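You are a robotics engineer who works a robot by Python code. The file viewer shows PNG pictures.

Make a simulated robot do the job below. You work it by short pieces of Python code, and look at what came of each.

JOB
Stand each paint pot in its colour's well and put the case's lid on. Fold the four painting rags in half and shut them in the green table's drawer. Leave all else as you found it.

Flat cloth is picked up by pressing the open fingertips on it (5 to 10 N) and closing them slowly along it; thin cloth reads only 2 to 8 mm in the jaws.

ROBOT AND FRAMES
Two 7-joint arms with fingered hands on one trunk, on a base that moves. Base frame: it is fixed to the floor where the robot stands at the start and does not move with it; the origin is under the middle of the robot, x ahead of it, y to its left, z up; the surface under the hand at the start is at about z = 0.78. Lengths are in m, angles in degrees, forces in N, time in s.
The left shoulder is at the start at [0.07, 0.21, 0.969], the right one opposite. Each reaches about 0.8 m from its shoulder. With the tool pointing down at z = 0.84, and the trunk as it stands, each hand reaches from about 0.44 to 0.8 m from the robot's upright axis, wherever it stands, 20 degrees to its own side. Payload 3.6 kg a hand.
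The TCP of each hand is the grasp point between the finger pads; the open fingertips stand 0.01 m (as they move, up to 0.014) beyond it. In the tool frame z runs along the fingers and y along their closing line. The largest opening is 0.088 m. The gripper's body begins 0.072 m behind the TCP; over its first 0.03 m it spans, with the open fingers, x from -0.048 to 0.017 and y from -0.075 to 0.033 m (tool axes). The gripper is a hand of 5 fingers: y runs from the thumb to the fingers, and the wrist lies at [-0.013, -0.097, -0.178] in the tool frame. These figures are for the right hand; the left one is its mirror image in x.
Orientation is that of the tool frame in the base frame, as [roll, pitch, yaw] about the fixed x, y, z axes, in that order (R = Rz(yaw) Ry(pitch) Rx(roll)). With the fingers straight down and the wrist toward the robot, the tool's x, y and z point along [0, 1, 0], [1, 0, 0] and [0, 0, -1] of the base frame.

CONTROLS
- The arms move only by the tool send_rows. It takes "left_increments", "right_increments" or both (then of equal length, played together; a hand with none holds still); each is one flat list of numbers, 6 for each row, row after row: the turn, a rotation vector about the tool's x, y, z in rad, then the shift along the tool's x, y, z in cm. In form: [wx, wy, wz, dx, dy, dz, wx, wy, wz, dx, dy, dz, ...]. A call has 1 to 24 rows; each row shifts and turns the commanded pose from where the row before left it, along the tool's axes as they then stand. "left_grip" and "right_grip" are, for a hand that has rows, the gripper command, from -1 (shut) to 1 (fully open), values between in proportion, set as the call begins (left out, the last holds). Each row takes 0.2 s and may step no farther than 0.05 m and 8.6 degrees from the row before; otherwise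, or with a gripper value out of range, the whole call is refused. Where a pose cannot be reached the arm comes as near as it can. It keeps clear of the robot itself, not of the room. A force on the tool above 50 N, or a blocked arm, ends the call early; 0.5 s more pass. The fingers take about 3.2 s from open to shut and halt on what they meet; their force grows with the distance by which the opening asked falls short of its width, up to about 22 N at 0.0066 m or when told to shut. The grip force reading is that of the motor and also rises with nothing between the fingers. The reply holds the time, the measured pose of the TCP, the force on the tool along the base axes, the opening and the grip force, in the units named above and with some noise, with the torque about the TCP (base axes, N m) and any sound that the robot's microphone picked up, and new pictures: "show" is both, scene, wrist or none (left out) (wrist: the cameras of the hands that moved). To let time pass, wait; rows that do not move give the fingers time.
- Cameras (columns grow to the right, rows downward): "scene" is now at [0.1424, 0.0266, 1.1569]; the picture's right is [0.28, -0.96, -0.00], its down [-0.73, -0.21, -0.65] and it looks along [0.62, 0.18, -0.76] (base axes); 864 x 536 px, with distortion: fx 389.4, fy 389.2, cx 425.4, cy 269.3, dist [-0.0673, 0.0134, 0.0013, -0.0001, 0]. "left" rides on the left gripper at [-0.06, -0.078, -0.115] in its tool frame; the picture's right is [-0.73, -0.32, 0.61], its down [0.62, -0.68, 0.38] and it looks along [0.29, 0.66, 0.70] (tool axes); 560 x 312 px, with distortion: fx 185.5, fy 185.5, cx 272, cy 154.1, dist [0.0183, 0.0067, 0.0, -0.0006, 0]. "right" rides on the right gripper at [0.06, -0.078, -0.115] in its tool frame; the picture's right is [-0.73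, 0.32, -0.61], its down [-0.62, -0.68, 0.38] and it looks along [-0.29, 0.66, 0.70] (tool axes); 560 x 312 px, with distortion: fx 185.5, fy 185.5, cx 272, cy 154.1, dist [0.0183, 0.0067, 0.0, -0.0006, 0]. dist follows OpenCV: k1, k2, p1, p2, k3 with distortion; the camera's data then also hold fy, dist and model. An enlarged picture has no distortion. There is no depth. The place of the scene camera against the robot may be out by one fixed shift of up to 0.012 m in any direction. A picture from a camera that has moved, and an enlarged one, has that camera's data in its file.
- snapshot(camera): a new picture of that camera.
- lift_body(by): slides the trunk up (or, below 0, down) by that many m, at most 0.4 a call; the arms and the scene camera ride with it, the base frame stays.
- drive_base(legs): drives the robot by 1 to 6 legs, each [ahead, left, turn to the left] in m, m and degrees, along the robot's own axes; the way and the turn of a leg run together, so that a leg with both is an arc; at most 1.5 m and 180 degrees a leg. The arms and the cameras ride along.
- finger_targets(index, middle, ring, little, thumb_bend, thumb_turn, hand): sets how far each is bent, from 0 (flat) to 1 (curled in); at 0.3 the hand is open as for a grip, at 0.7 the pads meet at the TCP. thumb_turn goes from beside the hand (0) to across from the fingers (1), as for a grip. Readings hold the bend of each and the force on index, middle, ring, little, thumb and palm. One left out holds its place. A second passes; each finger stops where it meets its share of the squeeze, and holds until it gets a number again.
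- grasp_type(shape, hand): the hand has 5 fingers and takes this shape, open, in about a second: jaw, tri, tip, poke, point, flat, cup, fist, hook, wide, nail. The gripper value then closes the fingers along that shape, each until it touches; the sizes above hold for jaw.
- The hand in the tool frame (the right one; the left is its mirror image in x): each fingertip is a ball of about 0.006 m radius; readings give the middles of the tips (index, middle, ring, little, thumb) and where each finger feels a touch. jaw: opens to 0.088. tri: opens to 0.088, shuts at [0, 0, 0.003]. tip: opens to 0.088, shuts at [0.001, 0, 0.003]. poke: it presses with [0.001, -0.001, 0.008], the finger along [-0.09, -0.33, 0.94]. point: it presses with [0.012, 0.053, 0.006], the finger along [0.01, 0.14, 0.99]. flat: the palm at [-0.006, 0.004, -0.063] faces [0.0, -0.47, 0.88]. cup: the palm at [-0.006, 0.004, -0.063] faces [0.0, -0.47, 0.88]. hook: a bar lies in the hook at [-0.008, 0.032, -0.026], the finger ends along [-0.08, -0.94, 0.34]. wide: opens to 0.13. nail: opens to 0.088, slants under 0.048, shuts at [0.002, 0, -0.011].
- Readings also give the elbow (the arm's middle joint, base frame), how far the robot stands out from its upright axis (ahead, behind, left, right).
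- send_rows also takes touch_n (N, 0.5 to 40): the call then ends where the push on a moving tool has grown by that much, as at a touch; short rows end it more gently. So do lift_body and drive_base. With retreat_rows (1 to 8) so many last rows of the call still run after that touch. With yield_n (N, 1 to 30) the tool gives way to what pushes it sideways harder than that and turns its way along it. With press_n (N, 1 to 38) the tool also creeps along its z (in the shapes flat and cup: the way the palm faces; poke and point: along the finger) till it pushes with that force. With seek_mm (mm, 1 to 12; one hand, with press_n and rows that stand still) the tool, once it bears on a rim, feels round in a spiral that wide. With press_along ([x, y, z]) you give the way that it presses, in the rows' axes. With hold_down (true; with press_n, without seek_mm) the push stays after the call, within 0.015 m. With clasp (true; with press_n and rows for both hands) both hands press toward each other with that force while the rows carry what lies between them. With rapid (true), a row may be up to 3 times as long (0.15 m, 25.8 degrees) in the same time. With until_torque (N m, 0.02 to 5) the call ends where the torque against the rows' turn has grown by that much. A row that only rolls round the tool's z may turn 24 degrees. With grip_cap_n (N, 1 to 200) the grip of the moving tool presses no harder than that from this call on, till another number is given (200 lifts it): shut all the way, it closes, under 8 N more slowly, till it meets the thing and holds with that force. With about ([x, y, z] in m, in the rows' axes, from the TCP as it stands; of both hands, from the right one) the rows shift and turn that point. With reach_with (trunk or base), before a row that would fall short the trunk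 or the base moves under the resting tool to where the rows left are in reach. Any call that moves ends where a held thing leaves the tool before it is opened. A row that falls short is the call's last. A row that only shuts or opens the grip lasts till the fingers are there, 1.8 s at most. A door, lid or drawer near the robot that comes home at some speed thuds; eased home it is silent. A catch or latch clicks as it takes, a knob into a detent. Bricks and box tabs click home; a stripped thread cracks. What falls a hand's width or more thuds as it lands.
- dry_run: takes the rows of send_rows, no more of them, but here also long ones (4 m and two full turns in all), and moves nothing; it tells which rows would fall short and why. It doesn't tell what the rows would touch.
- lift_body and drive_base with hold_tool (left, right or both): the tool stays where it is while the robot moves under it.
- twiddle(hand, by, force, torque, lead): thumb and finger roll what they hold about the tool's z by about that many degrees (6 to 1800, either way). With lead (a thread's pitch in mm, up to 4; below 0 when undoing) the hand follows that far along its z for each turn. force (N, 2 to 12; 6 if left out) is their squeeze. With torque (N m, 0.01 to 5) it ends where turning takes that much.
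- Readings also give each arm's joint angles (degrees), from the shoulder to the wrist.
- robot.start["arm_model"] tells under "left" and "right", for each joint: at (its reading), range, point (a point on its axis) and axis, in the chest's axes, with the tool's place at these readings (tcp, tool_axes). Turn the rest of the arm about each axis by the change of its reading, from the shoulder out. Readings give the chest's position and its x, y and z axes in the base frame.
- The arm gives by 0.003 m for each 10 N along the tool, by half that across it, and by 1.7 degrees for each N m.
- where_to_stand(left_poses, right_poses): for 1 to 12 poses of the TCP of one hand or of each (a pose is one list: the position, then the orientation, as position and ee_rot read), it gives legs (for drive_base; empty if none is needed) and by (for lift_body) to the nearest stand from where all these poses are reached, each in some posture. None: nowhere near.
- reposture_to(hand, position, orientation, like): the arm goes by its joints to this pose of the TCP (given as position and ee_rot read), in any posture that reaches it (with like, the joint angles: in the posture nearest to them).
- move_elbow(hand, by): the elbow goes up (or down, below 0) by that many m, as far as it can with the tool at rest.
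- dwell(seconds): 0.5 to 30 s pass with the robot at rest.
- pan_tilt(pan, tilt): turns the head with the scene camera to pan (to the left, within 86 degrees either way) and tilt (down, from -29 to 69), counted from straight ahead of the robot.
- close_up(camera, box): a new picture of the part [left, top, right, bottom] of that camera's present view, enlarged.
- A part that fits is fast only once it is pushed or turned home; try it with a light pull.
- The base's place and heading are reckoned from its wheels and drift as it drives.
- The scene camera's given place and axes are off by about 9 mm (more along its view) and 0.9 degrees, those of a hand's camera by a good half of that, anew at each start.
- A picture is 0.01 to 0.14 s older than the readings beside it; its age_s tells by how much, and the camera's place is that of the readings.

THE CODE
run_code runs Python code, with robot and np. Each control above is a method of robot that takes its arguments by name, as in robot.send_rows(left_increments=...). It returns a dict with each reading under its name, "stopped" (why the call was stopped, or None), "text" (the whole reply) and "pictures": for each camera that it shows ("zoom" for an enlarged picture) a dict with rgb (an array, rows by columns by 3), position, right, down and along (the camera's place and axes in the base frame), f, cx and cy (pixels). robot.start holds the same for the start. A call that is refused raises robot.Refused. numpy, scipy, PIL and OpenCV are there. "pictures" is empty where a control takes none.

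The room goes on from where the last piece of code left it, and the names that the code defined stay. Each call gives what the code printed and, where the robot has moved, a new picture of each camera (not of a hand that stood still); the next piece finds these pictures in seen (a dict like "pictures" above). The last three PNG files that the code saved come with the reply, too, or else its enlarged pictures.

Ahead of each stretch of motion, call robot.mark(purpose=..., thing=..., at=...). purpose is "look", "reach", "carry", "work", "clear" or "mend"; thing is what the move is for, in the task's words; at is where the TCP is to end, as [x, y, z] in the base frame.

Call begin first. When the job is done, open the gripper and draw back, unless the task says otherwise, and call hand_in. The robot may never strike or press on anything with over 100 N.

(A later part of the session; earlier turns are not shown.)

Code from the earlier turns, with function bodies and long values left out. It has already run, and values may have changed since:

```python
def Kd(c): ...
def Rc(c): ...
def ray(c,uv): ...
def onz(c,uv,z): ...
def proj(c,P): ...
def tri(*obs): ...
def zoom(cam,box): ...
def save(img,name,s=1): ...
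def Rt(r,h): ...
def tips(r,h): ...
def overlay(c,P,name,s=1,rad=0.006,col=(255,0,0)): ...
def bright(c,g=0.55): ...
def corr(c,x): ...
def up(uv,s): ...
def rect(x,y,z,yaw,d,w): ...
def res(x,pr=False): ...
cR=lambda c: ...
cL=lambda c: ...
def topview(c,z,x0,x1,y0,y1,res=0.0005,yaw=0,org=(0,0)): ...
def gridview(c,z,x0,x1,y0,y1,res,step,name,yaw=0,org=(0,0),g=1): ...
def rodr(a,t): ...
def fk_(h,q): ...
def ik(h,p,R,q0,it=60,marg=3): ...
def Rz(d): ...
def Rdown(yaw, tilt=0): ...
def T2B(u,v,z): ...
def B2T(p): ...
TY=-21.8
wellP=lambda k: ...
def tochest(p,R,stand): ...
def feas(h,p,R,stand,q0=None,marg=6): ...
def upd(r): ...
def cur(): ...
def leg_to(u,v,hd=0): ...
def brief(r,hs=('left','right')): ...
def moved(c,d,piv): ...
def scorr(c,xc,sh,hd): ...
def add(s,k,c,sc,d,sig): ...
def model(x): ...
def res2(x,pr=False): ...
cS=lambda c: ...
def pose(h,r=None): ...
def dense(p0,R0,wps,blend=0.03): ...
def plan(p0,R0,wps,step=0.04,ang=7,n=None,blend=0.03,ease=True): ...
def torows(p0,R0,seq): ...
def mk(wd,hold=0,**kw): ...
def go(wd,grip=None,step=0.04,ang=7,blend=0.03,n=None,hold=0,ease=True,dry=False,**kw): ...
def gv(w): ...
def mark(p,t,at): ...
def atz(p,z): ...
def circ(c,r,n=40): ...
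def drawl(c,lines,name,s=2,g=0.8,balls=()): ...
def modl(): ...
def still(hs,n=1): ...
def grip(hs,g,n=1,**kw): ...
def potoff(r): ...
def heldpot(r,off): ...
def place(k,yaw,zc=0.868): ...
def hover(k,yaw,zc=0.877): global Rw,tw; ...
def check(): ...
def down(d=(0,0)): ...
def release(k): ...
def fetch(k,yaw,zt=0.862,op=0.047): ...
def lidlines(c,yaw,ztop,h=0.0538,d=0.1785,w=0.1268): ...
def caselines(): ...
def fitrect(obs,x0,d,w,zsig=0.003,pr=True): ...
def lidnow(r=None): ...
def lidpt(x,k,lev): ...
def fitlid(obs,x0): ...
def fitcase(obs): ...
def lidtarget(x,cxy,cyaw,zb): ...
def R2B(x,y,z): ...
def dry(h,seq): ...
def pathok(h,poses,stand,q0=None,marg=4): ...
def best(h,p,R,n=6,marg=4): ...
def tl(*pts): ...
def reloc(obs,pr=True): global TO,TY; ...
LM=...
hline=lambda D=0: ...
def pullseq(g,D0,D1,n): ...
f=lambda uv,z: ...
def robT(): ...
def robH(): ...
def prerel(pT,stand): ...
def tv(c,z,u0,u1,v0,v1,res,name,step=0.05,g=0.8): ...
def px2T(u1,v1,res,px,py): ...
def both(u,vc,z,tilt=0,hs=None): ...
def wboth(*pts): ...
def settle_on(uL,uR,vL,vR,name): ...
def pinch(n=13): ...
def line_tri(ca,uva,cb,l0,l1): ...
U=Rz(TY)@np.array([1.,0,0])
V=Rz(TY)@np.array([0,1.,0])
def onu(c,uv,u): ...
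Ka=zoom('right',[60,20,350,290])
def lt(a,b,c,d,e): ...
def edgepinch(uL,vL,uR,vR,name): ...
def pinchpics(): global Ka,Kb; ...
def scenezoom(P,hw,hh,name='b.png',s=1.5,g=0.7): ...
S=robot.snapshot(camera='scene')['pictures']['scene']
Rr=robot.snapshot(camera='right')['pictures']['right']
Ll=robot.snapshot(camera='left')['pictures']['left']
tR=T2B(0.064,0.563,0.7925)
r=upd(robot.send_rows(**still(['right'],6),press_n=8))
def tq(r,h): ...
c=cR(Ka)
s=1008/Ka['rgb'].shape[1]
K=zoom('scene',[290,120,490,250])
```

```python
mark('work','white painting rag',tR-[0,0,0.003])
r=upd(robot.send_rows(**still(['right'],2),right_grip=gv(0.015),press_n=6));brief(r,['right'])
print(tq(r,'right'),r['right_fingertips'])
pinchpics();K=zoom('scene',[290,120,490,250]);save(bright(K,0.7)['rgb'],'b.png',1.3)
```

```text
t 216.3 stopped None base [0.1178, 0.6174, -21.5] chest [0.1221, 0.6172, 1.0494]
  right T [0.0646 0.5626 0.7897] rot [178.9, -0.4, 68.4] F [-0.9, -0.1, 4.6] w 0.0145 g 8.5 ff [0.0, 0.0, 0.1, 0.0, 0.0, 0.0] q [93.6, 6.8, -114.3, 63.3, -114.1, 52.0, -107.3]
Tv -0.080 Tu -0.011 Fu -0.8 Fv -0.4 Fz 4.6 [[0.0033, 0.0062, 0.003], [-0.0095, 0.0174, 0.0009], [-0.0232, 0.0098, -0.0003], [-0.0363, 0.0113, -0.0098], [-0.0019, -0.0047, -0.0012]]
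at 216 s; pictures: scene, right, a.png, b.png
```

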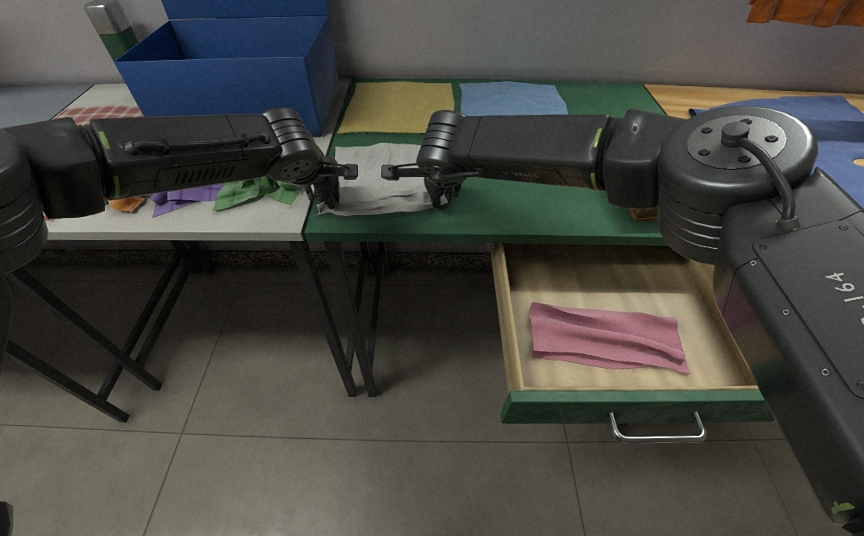

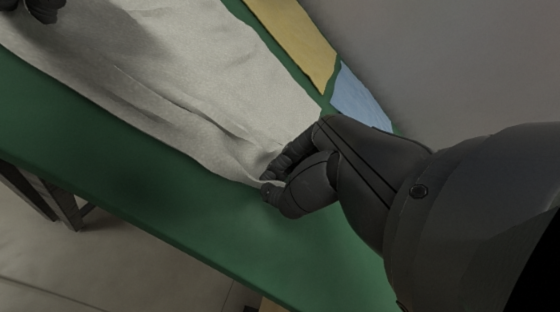

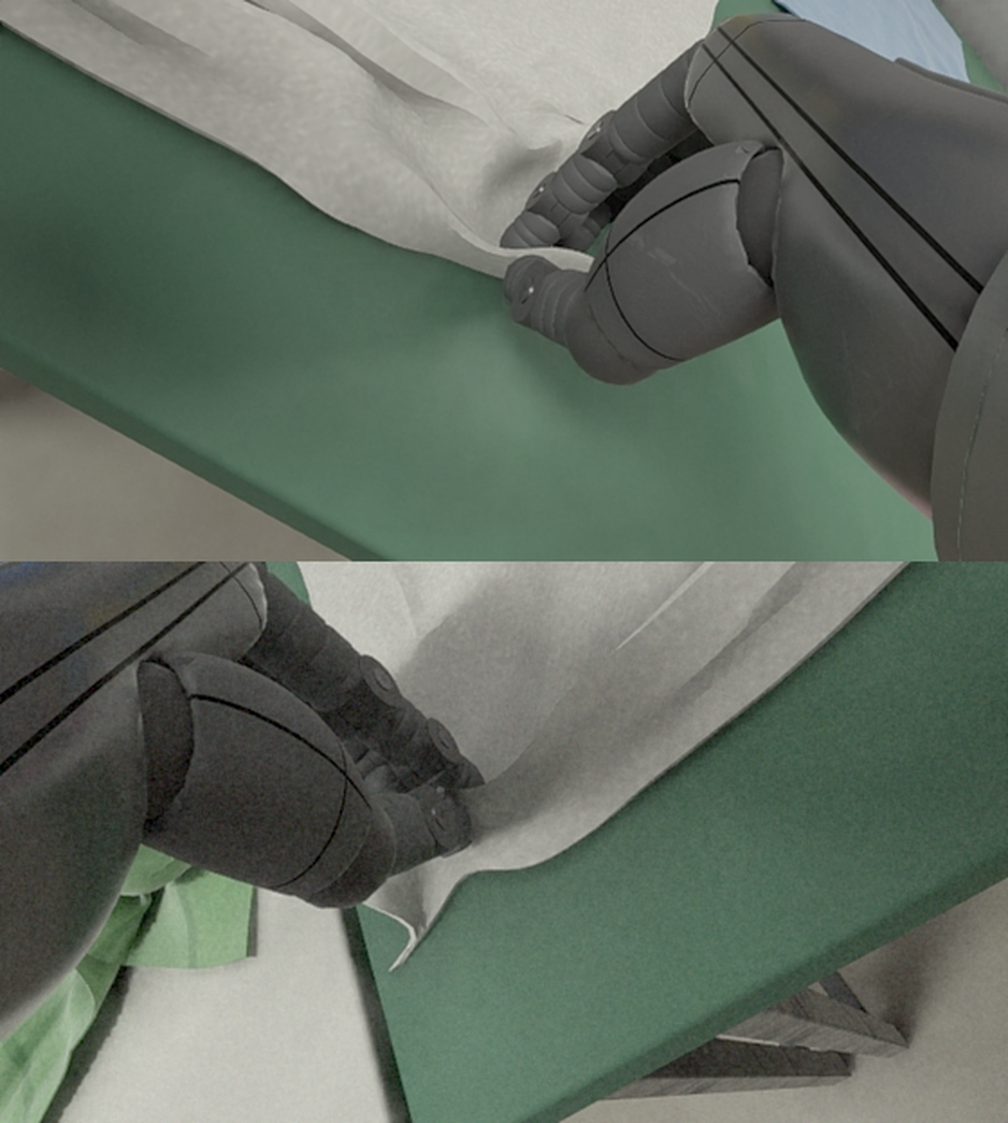

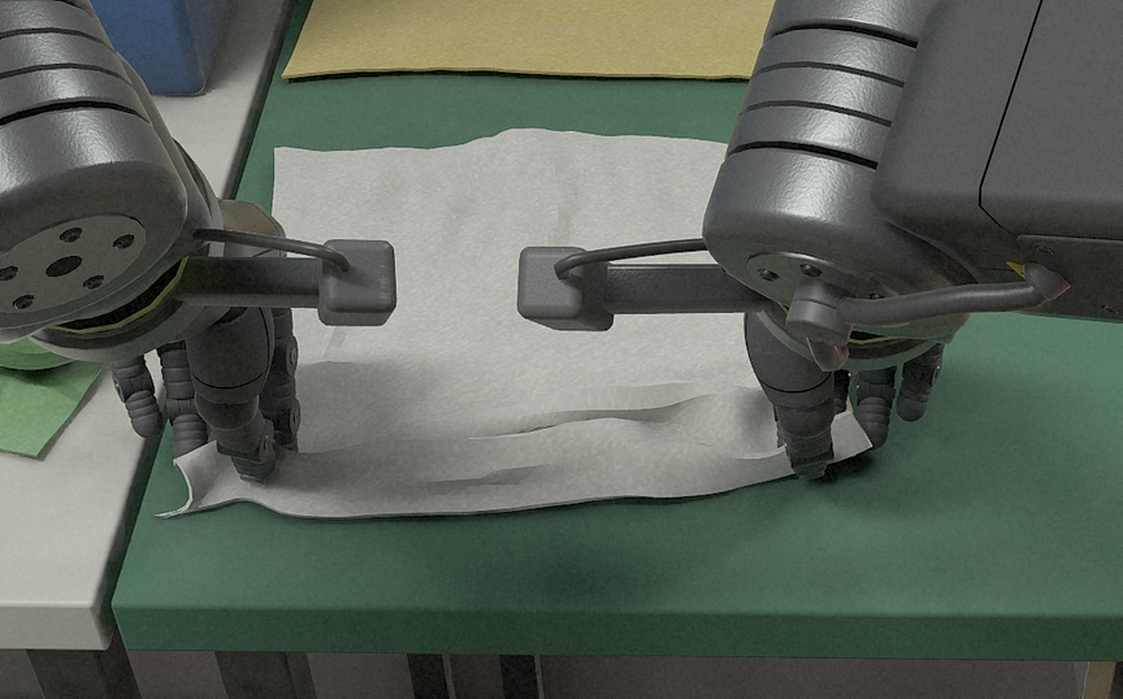

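```python
r=grip(['right'],-1,1);brief(r,['right']);print(r['right_fingertips'])
pinchpics()
```

```text
t 217.2 stopped None base [0.1178, 0.6173, -21.5] chest [0.1217, 0.6167, 1.0494]
  right T [0.0655 0.5608 0.7901] rot [178.8, -0.3, 68.2] F [-0.3, -4.2, 7.3] w 0.0053 g 19.8 ff [0.0, 0.0, 0.0, 0.1, 0.0, 0.1] q [93.6, 6.8, -114.3, 63.1, -114.1, 52.1, -107.4]
[[0.006, 0.0038, 0.0038], [-0.0089, 0.0117, 0.0014], [-0.0228, 0.0042, 0.0006], [-0.0364, 0.0058, -0.01], [-0.0027, -0.0018, -0.0016]]
at 217 s; pictures: scene, right, a.png
```

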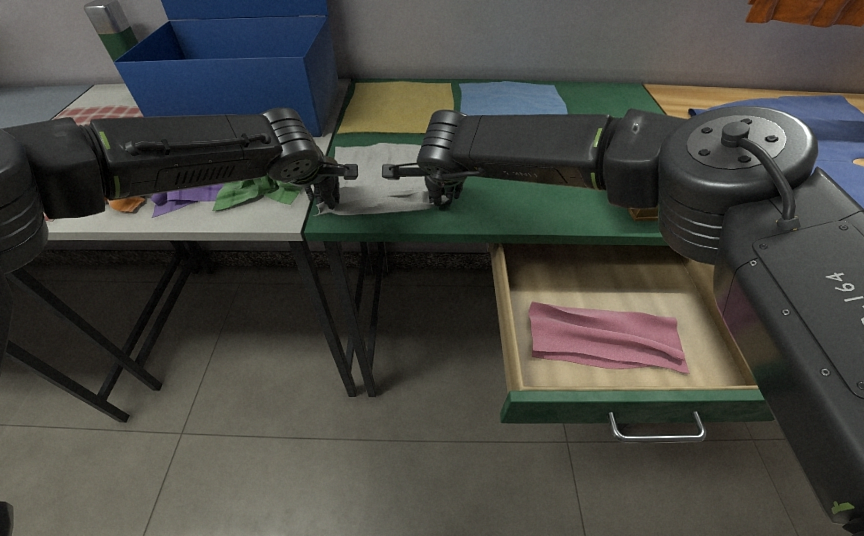

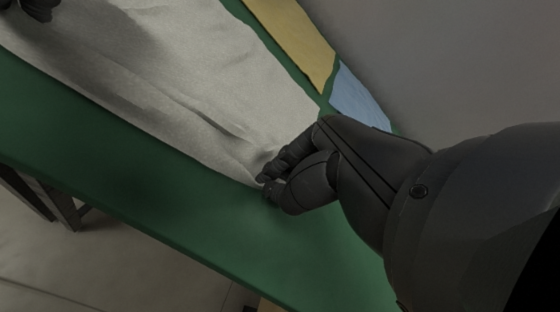

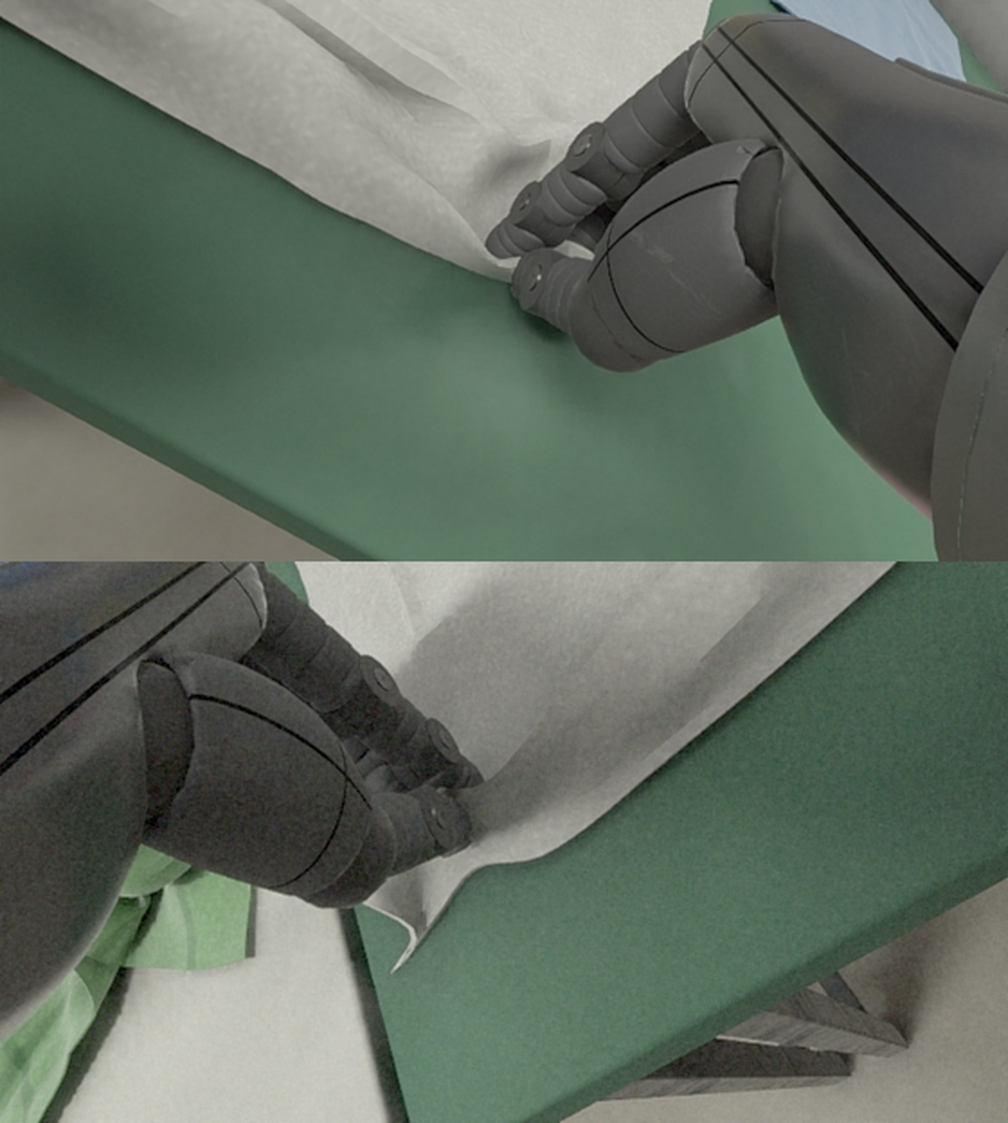

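```python
HS=0.093
mark('carry','white painting rag',T2B(0.065,0.65+HS,0.84))
r=go(wboth((0.068,0.651,0.84)),step=0.015);brief(r)
pinchpics();K=zoom('scene',[290,100,490,230]);save(bright(K,0.7)['rgb'],'b.png',1.3)
```

```text
t 218.7 stopped None base [0.1178, 0.6174, -21.5] chest [0.123, 0.617, 1.0493]
  left T [0.0685 0.7447 0.8399] rot [-179.9, 0.1, 68.5] F [-1.1, -3.2, 0.1] w 0.0004 g 20.2 ff [0.0, 0.0, 0.1, 0.0, 0.0, 0.0] q [100.7, 33.2, -113.5, 77.2, 72.0, -49.7, 55.7]
  right T [0.0676 0.5601 0.8366] rot [-179.9, 0.1, 68.3] F [1.2, 2.7, -0.8] w 0.0002 g 20.4 ff [0.0, 0.0, 0.0, 0.0, 0.1, 0.0] q [97.9, 7.6, -111.5, 63.5, -108.5, 56.3, -112.7]
at 219 s; pictures: scene, right, left, a.png, b.png
```

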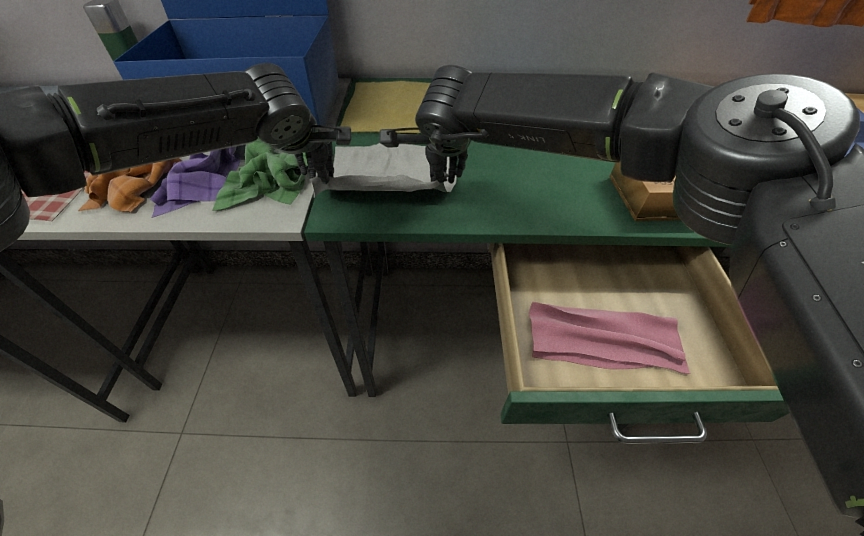

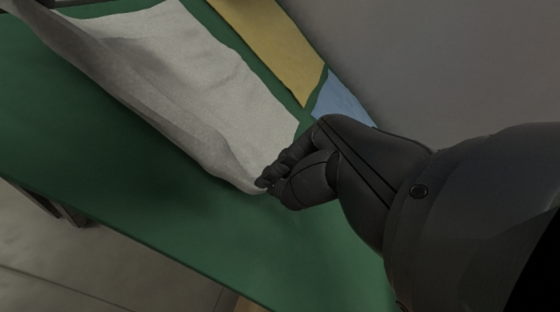

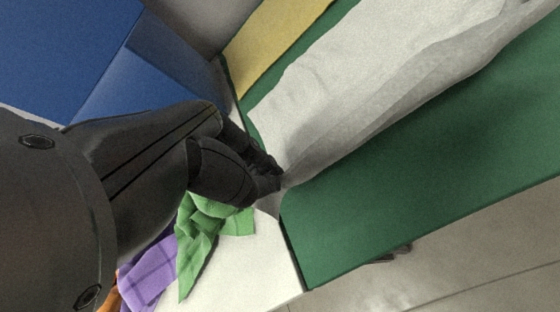

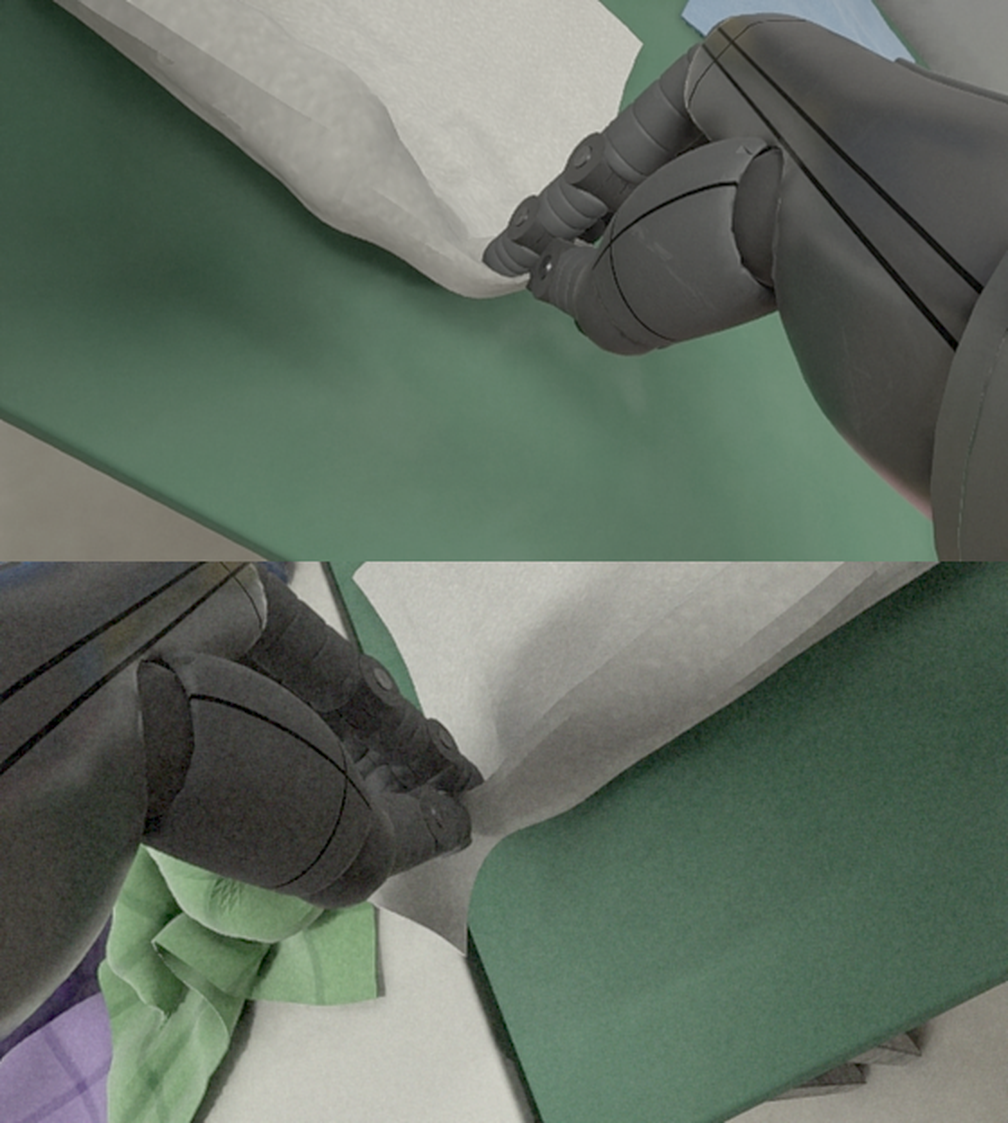

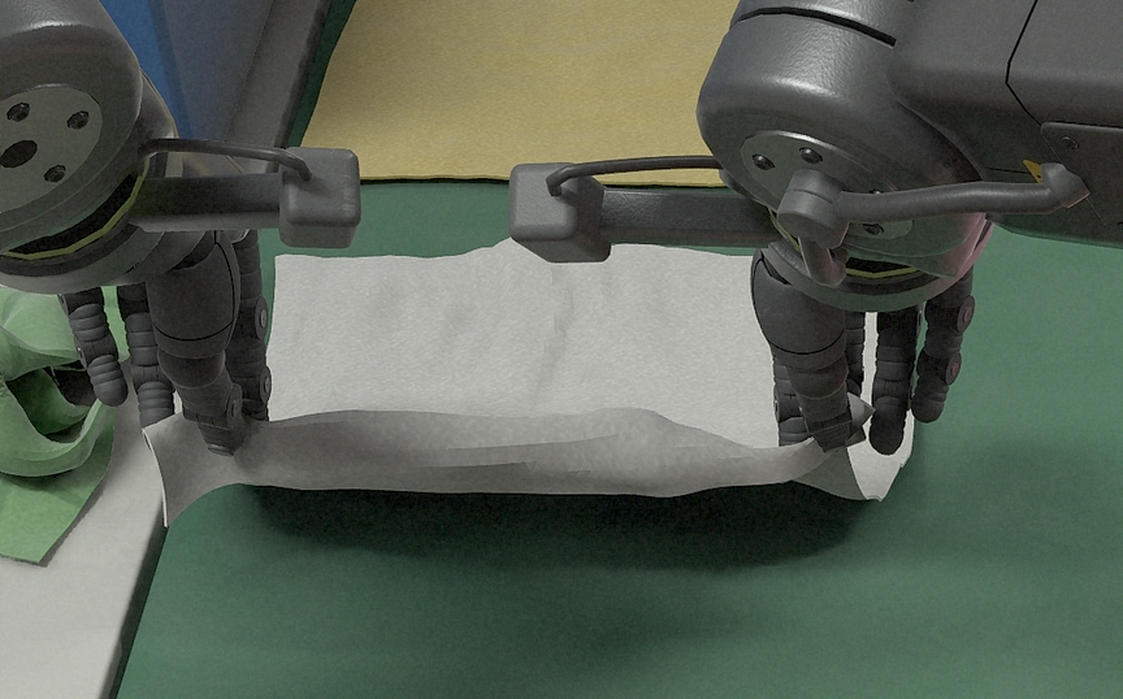

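```python
HS=0.091
mark('carry','white painting rag',T2B(-0.16,0.26+HS,1.0))
w=wboth((0.065,0.645,0.96,0.06),(-0.10,0.56,1.02))
d=go(w,dry=True);print(d)
assert d.startswith('every')
r=go(w,step=0.03);brief(r)
r=upd(robot.drive_base(legs=[leg_to(-0.66,0.262)]));brief(r);print(robT(),robH())
S=robot.snapshot(camera='scene')['pictures']['scene'];save(bright(S,0.8)['rgb'],'b.png',1.5)
```

```text
every row is in reach
left fingertips at the last pose, as now bent (base frame): [[0.622, 0.507, 1.015], [0.63, 0.519, 1.018], [0.628, 0.534, 1.019], [0.635, 0.546, 1.029], [0.616, 0.515, 1.018]]
right fingertips at the last pose, as now bent (base frame): [[0.553, 0.347, 1.019], [0.563, 0.328, 1.018], [0.546, 0.32, 1.021], [0.543, 0.307, 1.031], [0.554, 0.336, 1.023]]
t 221.6 stopped None base [0.1178, 0.6174, -21.5] chest [0.1215, 0.6166, 1.0498]
  left T [-0.1012  0.6507  1.0187] rot [179.7, 0.0, 68.6] F [-0.3, -2.5, 0.2] w 0.0004 g 20.2 ff [0.0, 0.0, 0.1, 0.0, 0.0, 0.1] q [133.4, 34.2, -113.1, 112.7, 86.9, -70.0, 78.3]
  right T [-0.0987  0.4675  1.0208] rot [-180.0, 0.0, 68.8] F [1.0, 2.6, -0.1] w 0.0002 g 19.6 ff [0.0, 0.0, 0.1, 0.0, 0.0, 0.0] q [134.9, 35.1, -115.0, 112.2, -91.8, 68.4, -104.3]
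t 223.6 stopped None base [-0.0407, 0.3632, -22.0] chest [-0.0388, 0.3584, 1.0499]
  left T [-0.1543  0.35    1.0188] rot [179.8, -0.1, 68.3] F [-1.2, -2.1, 0.2] w 0.0004 g 20.4 ff [0.1, 0.0, 0.1, 0.0, 0.1, 0.0] q [133.3, 34.3, -113.2, 112.6, 86.9, -69.9, 78.1]
  right T [-0.1532  0.1672  1.0208] rot [-179.9, -0.1, 68.5] F [0.8, 1.8, 0.2] w 0.0002 g 20.4 ff [0.0, 0.0, 0.0, 0.0, 0.1, 0.1] q [134.8, 34.8, -114.9, 112.0, -91.6, 68.5, -104.3]
[-0.6597  0.2686  0.    ] -0.4031810188207814
at 224 s; pictures: scene, right, left, b.png
```

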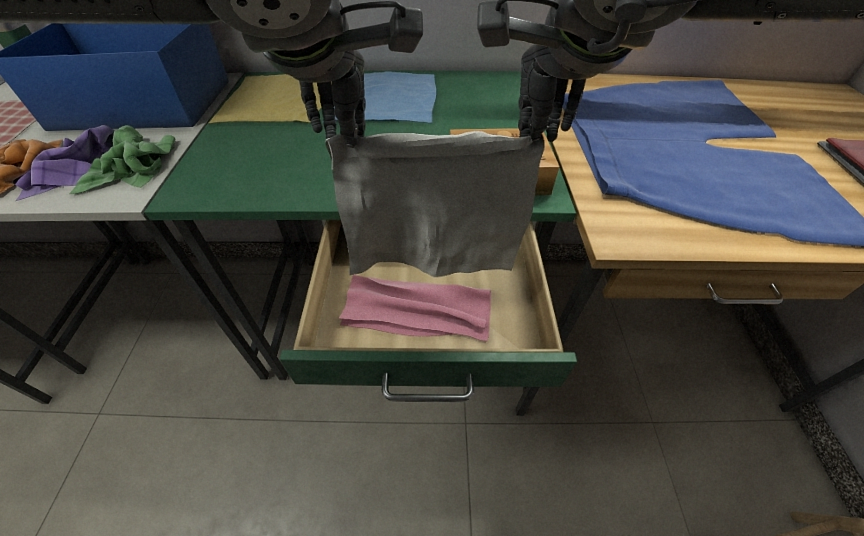

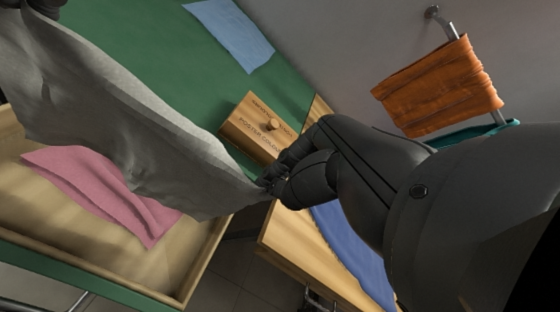

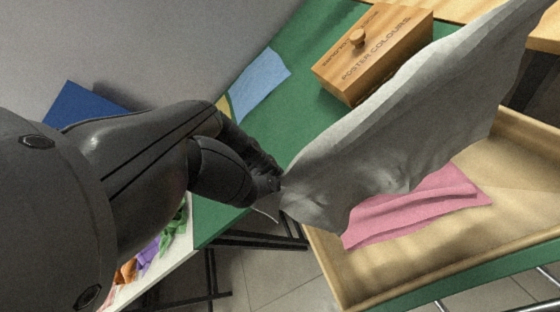

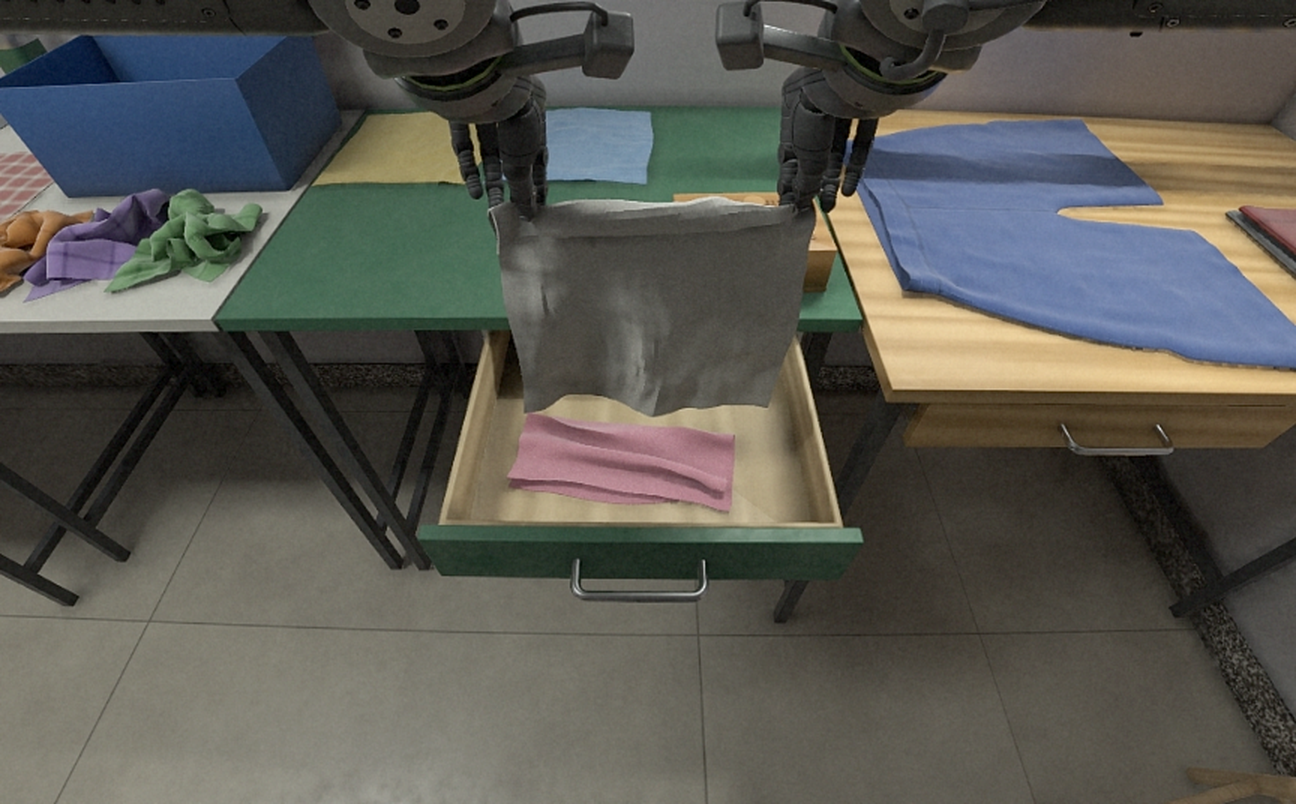

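```python
print(LM)
c=cS(S)
for k in LM: print(k,proj(c,T2B(*LM[k]))[0]*1.5)
K=zoom('scene',[270,110,590,410]);save(bright(K,0.7)['rgb'],'a.png',2)
KR=zoom('right',[0,0,330,312]);KL=zoom('left',[230,0,560,312]);save(np.hstack([bright(KL,0.6)['rgb'],bright(KR,0.6)['rgb']]),'c.png',2);print(K['rgb'].shape,KR['rgb'].shape)
```

```text
{'cFR': (0.0055, 0.0, 0.778), 'cFL': (0.0, 0.7746, 0.778), 'cBR': (0.5934, -0.003, 0.778), 'hl': (-0.0263, 0.319, 0.711), 'hr': (-0.0263, 0.199, 0.711), 'rl': (0.008, 0.319, 0.711), 'rr': (0.008, 0.199, 0.711), 'pL': (-0.2685, 0.464, 0.749), 'pR': (-0.267, 0.054, 0.749)}
cFR [873.2955 317.425 ]
cFL [228.9449 319.868 ]
cBR [792.3098 106.5345]
hl [604.984  373.8478]
hr [702.8503 374.3504]
rl [606.2178 353.9806]
rr [701.1274 354.456 ]
pL [434.3501 538.0914]
pR [879.2649 539.265 ]
(538, 864, 3) (312, 560, 3)
at 226 s; pictures: a.png
```

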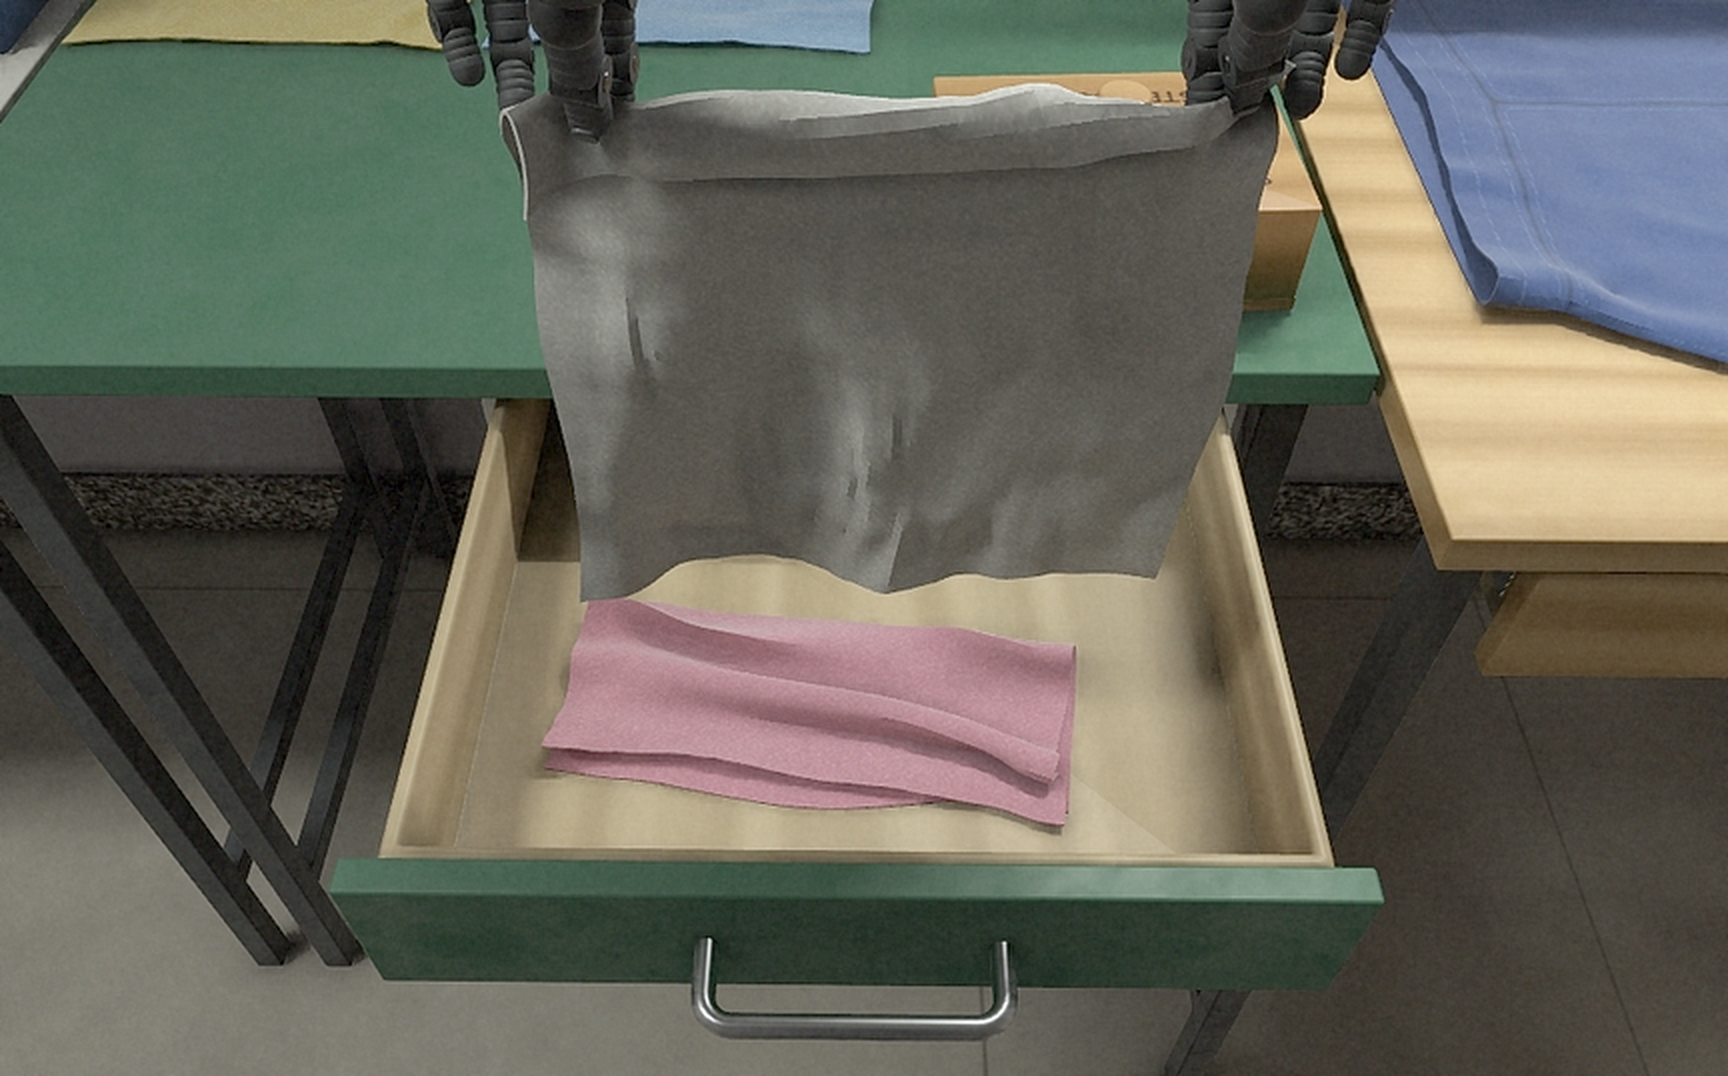

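```python
cK=cS(K)
reloc([(cK,LM['pL'],up((331,891),2),1.5),(cK,LM['pR'],up((1383,901),2),1.5),(cK,LM['cFR'],up((1378,375),2),2),(cS(S),LM['cFL'],up((216,319),1.5),1)])
U=Rz(TY)@np.array([1.,0,0]);V=Rz(TY)@np.array([0,1.,0])
brief(cur());print(robT(),robH())
save(bright(KL,0.6)['rgb'],'a.png',2);save(bright(KR,0.6)['rgb'],'b.png',2)
```

```text
reloc [ 0.0026  0.0139 -0.162 ] TY -21.7588280215741 [-0.9  0.4  0.  -0.4 -0.  -0.7  1.5  1.  -0.2]
t 223.6 stopped None base [-0.0407, 0.3632, -22.0] chest [-0.0388, 0.3584, 1.0499]
  left T [-0.1526  0.3356  1.0188] rot [179.8, -0.1, 68.3] F [-1.2, -2.1, 0.2] w 0.0004 g 20.4 ff [0.1, 0.0, 0.1, 0.0, 0.1, 0.0] q [133.3, 34.3, -113.2, 112.6, 86.9, -69.9, 78.1]
  right T [-0.151   0.1529  1.0208] rot [-179.9, -0.1, 68.5] F [0.8, 1.8, 0.2] w 0.0002 g 20.4 ff [0.0, 0.0, 0.0, 0.0, 0.1, 0.1] q [134.8, 34.8, -114.9, 112.0, -91.6, 68.5, -104.3]
[-0.6577  0.2529  0.    ] -0.24117197842589988
at 226 s; pictures: a.png, b.png
```

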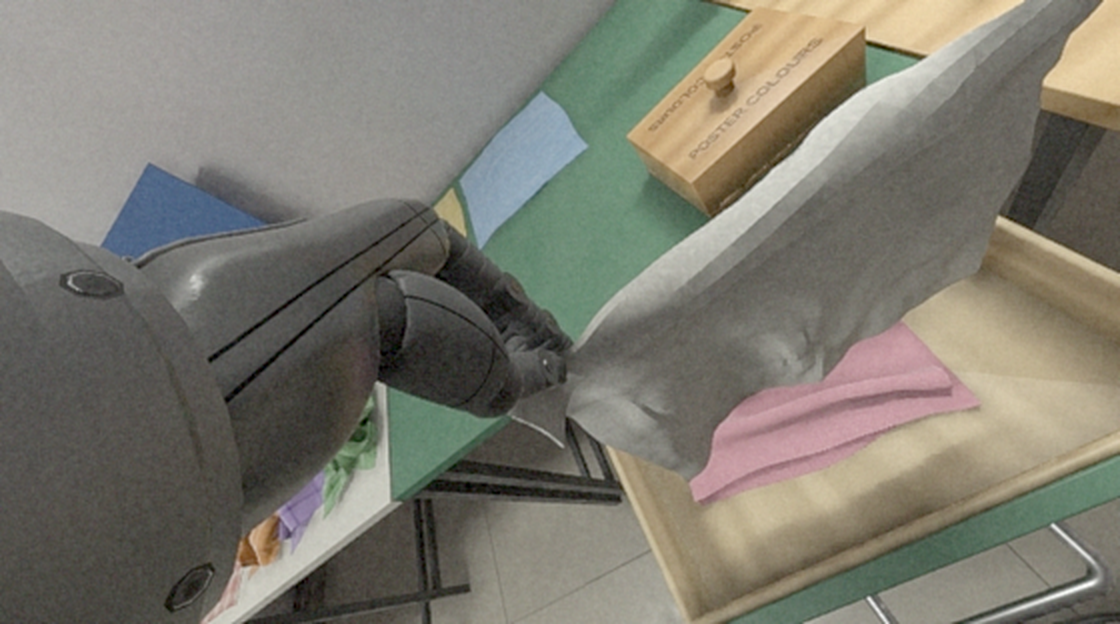

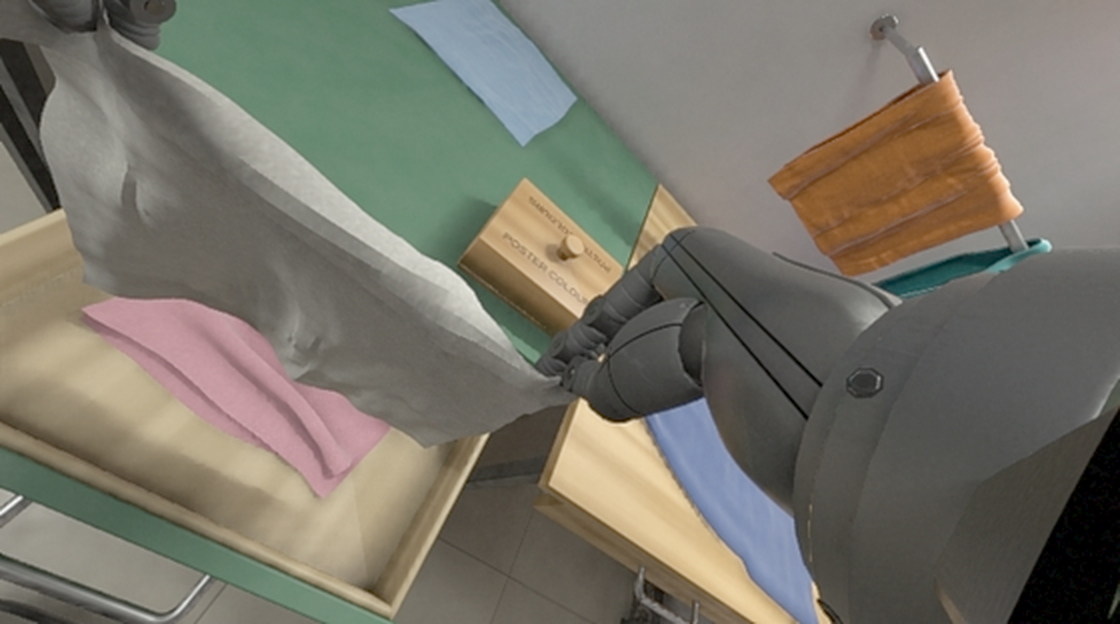

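```python
a=cL(KL);b=cR(KR)
def t3(*o):
    P,e=tri(*[(c,up(uv,2)) for c,uv in o]);print(B2T(P),e)
t3((cK,(581,602)),(a,(690,481)),(b,(86,285)))
t3((cK,(1157,578)),(a,(978,272)),(b,(425,447)))
t3((cK,(885,593)),(a,(822,380)),(b,(290,378)))
t3((cK,(525,220)),(a,(563,447)))
for uv in [(700,180),(900,172),(1100,158),(1200,140)]: print(onu(cK,up(uv,2),-0.16))
for uv in [(700,92),(900,98),(1040,85)]: print(onu(cK,up(uv,2),-0.145))
for uv in [(545,770),(1062,826),(1075,645),(590,600),(800,808)]: print('pink',B2T(onz(cK,up(uv,2),0.683)))
```

```text
[-0.1693  0.3695  0.8063] [0.0011, 0.0006, 0.0016]
[-0.1433  0.1328  0.7943] [0.0001, 0.0011, 0.001]
[-0.152   0.2484  0.7939] [0.001, 0.0003, 0.0009]
[-0.1726  0.3586  0.993 ] [0.0001, 0.0001]
[-0.16    0.3071  0.9986]
[-0.16    0.2474  1.0018]
[-0.16    0.1887  1.007 ]
[-0.16    0.1606  1.0131]
[-0.145   0.3067  1.0186]
[-0.145   0.2476  1.017 ]
[-0.145   0.2067  1.0215]
pink [-0.1716  0.4056  0.683 ]
pink [-0.1986  0.1644  0.683 ]
pink [-0.095   0.1485  0.683 ]
pink [-0.0686  0.398   0.683 ]
pink [-0.1906  0.2846  0.683 ]
at 226 s; pictures: none, as the robot has not moved
```

```python
HS=0.0905;VC=0.258;A=-0.203
w=wboth((A,VC,0.945,0.025),(A+0.003,VC,0.908,0.01),(A+0.135,VC,0.783))
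d=go(w,dry=True);print(d[:200]);assert d.startswith('every')
mark('work','white painting rag',w['left'][-1][0])
r=go(w,step=0.02);brief(r)
def dpics():
    global K,KR,KL,cK
    K=zoom('scene',[290,170,570,370]);cK=cS(K);save(bright(K,0.7)['rgb'],'a.png',1.8)
    KR=zoom('right',[0,0,400,312]);KL=zoom('left',[160,0,560,312]);save(bright(KL,0.6)['rgb'],'b.png',2);save(bright(KR,0.6)['rgb'],'c.png',2)
dpics()
```

```text
every row is in reach
left fingertips at the last pose, as now bent (base frame): [[0.546, 0.229, 0.779], [0.554, 0.241, 0.781], [0.553, 0.257, 0.782], [0.559, 0.268, 0.792], [0.541, 0.238, 0.781]]
ri
t 229.5 stopped None base [-0.0407, 0.3629, -22.0] chest [-0.0361, 0.3612, 1.0498]
  left T [-0.0678  0.3501  0.7825] rot [-179.9, 0.0, 68.3] F [-0.3, -1.3, 0.5] w 0.0004 g 20.3 ff [0.0, 0.0, 0.1, 0.1, 0.1, 0.0] q [102.8, 27.7, -123.6, 97.4, 55.6, -52.5, 88.8]
  right T [-0.0689  0.1696  0.7829] rot [-179.8, 0.1, 68.5] F [0.4, 1.0, -0.1] w 0.0002 g 20.4 ff [0.1, 0.1, 0.1, 0.0, 0.0, 0.1] q [103.6, 24.3, -124.7, 96.2, -123.0, 51.9, -90.0]
at 230 s; pictures: scene, right, left, a.png, b.png, c.png
```

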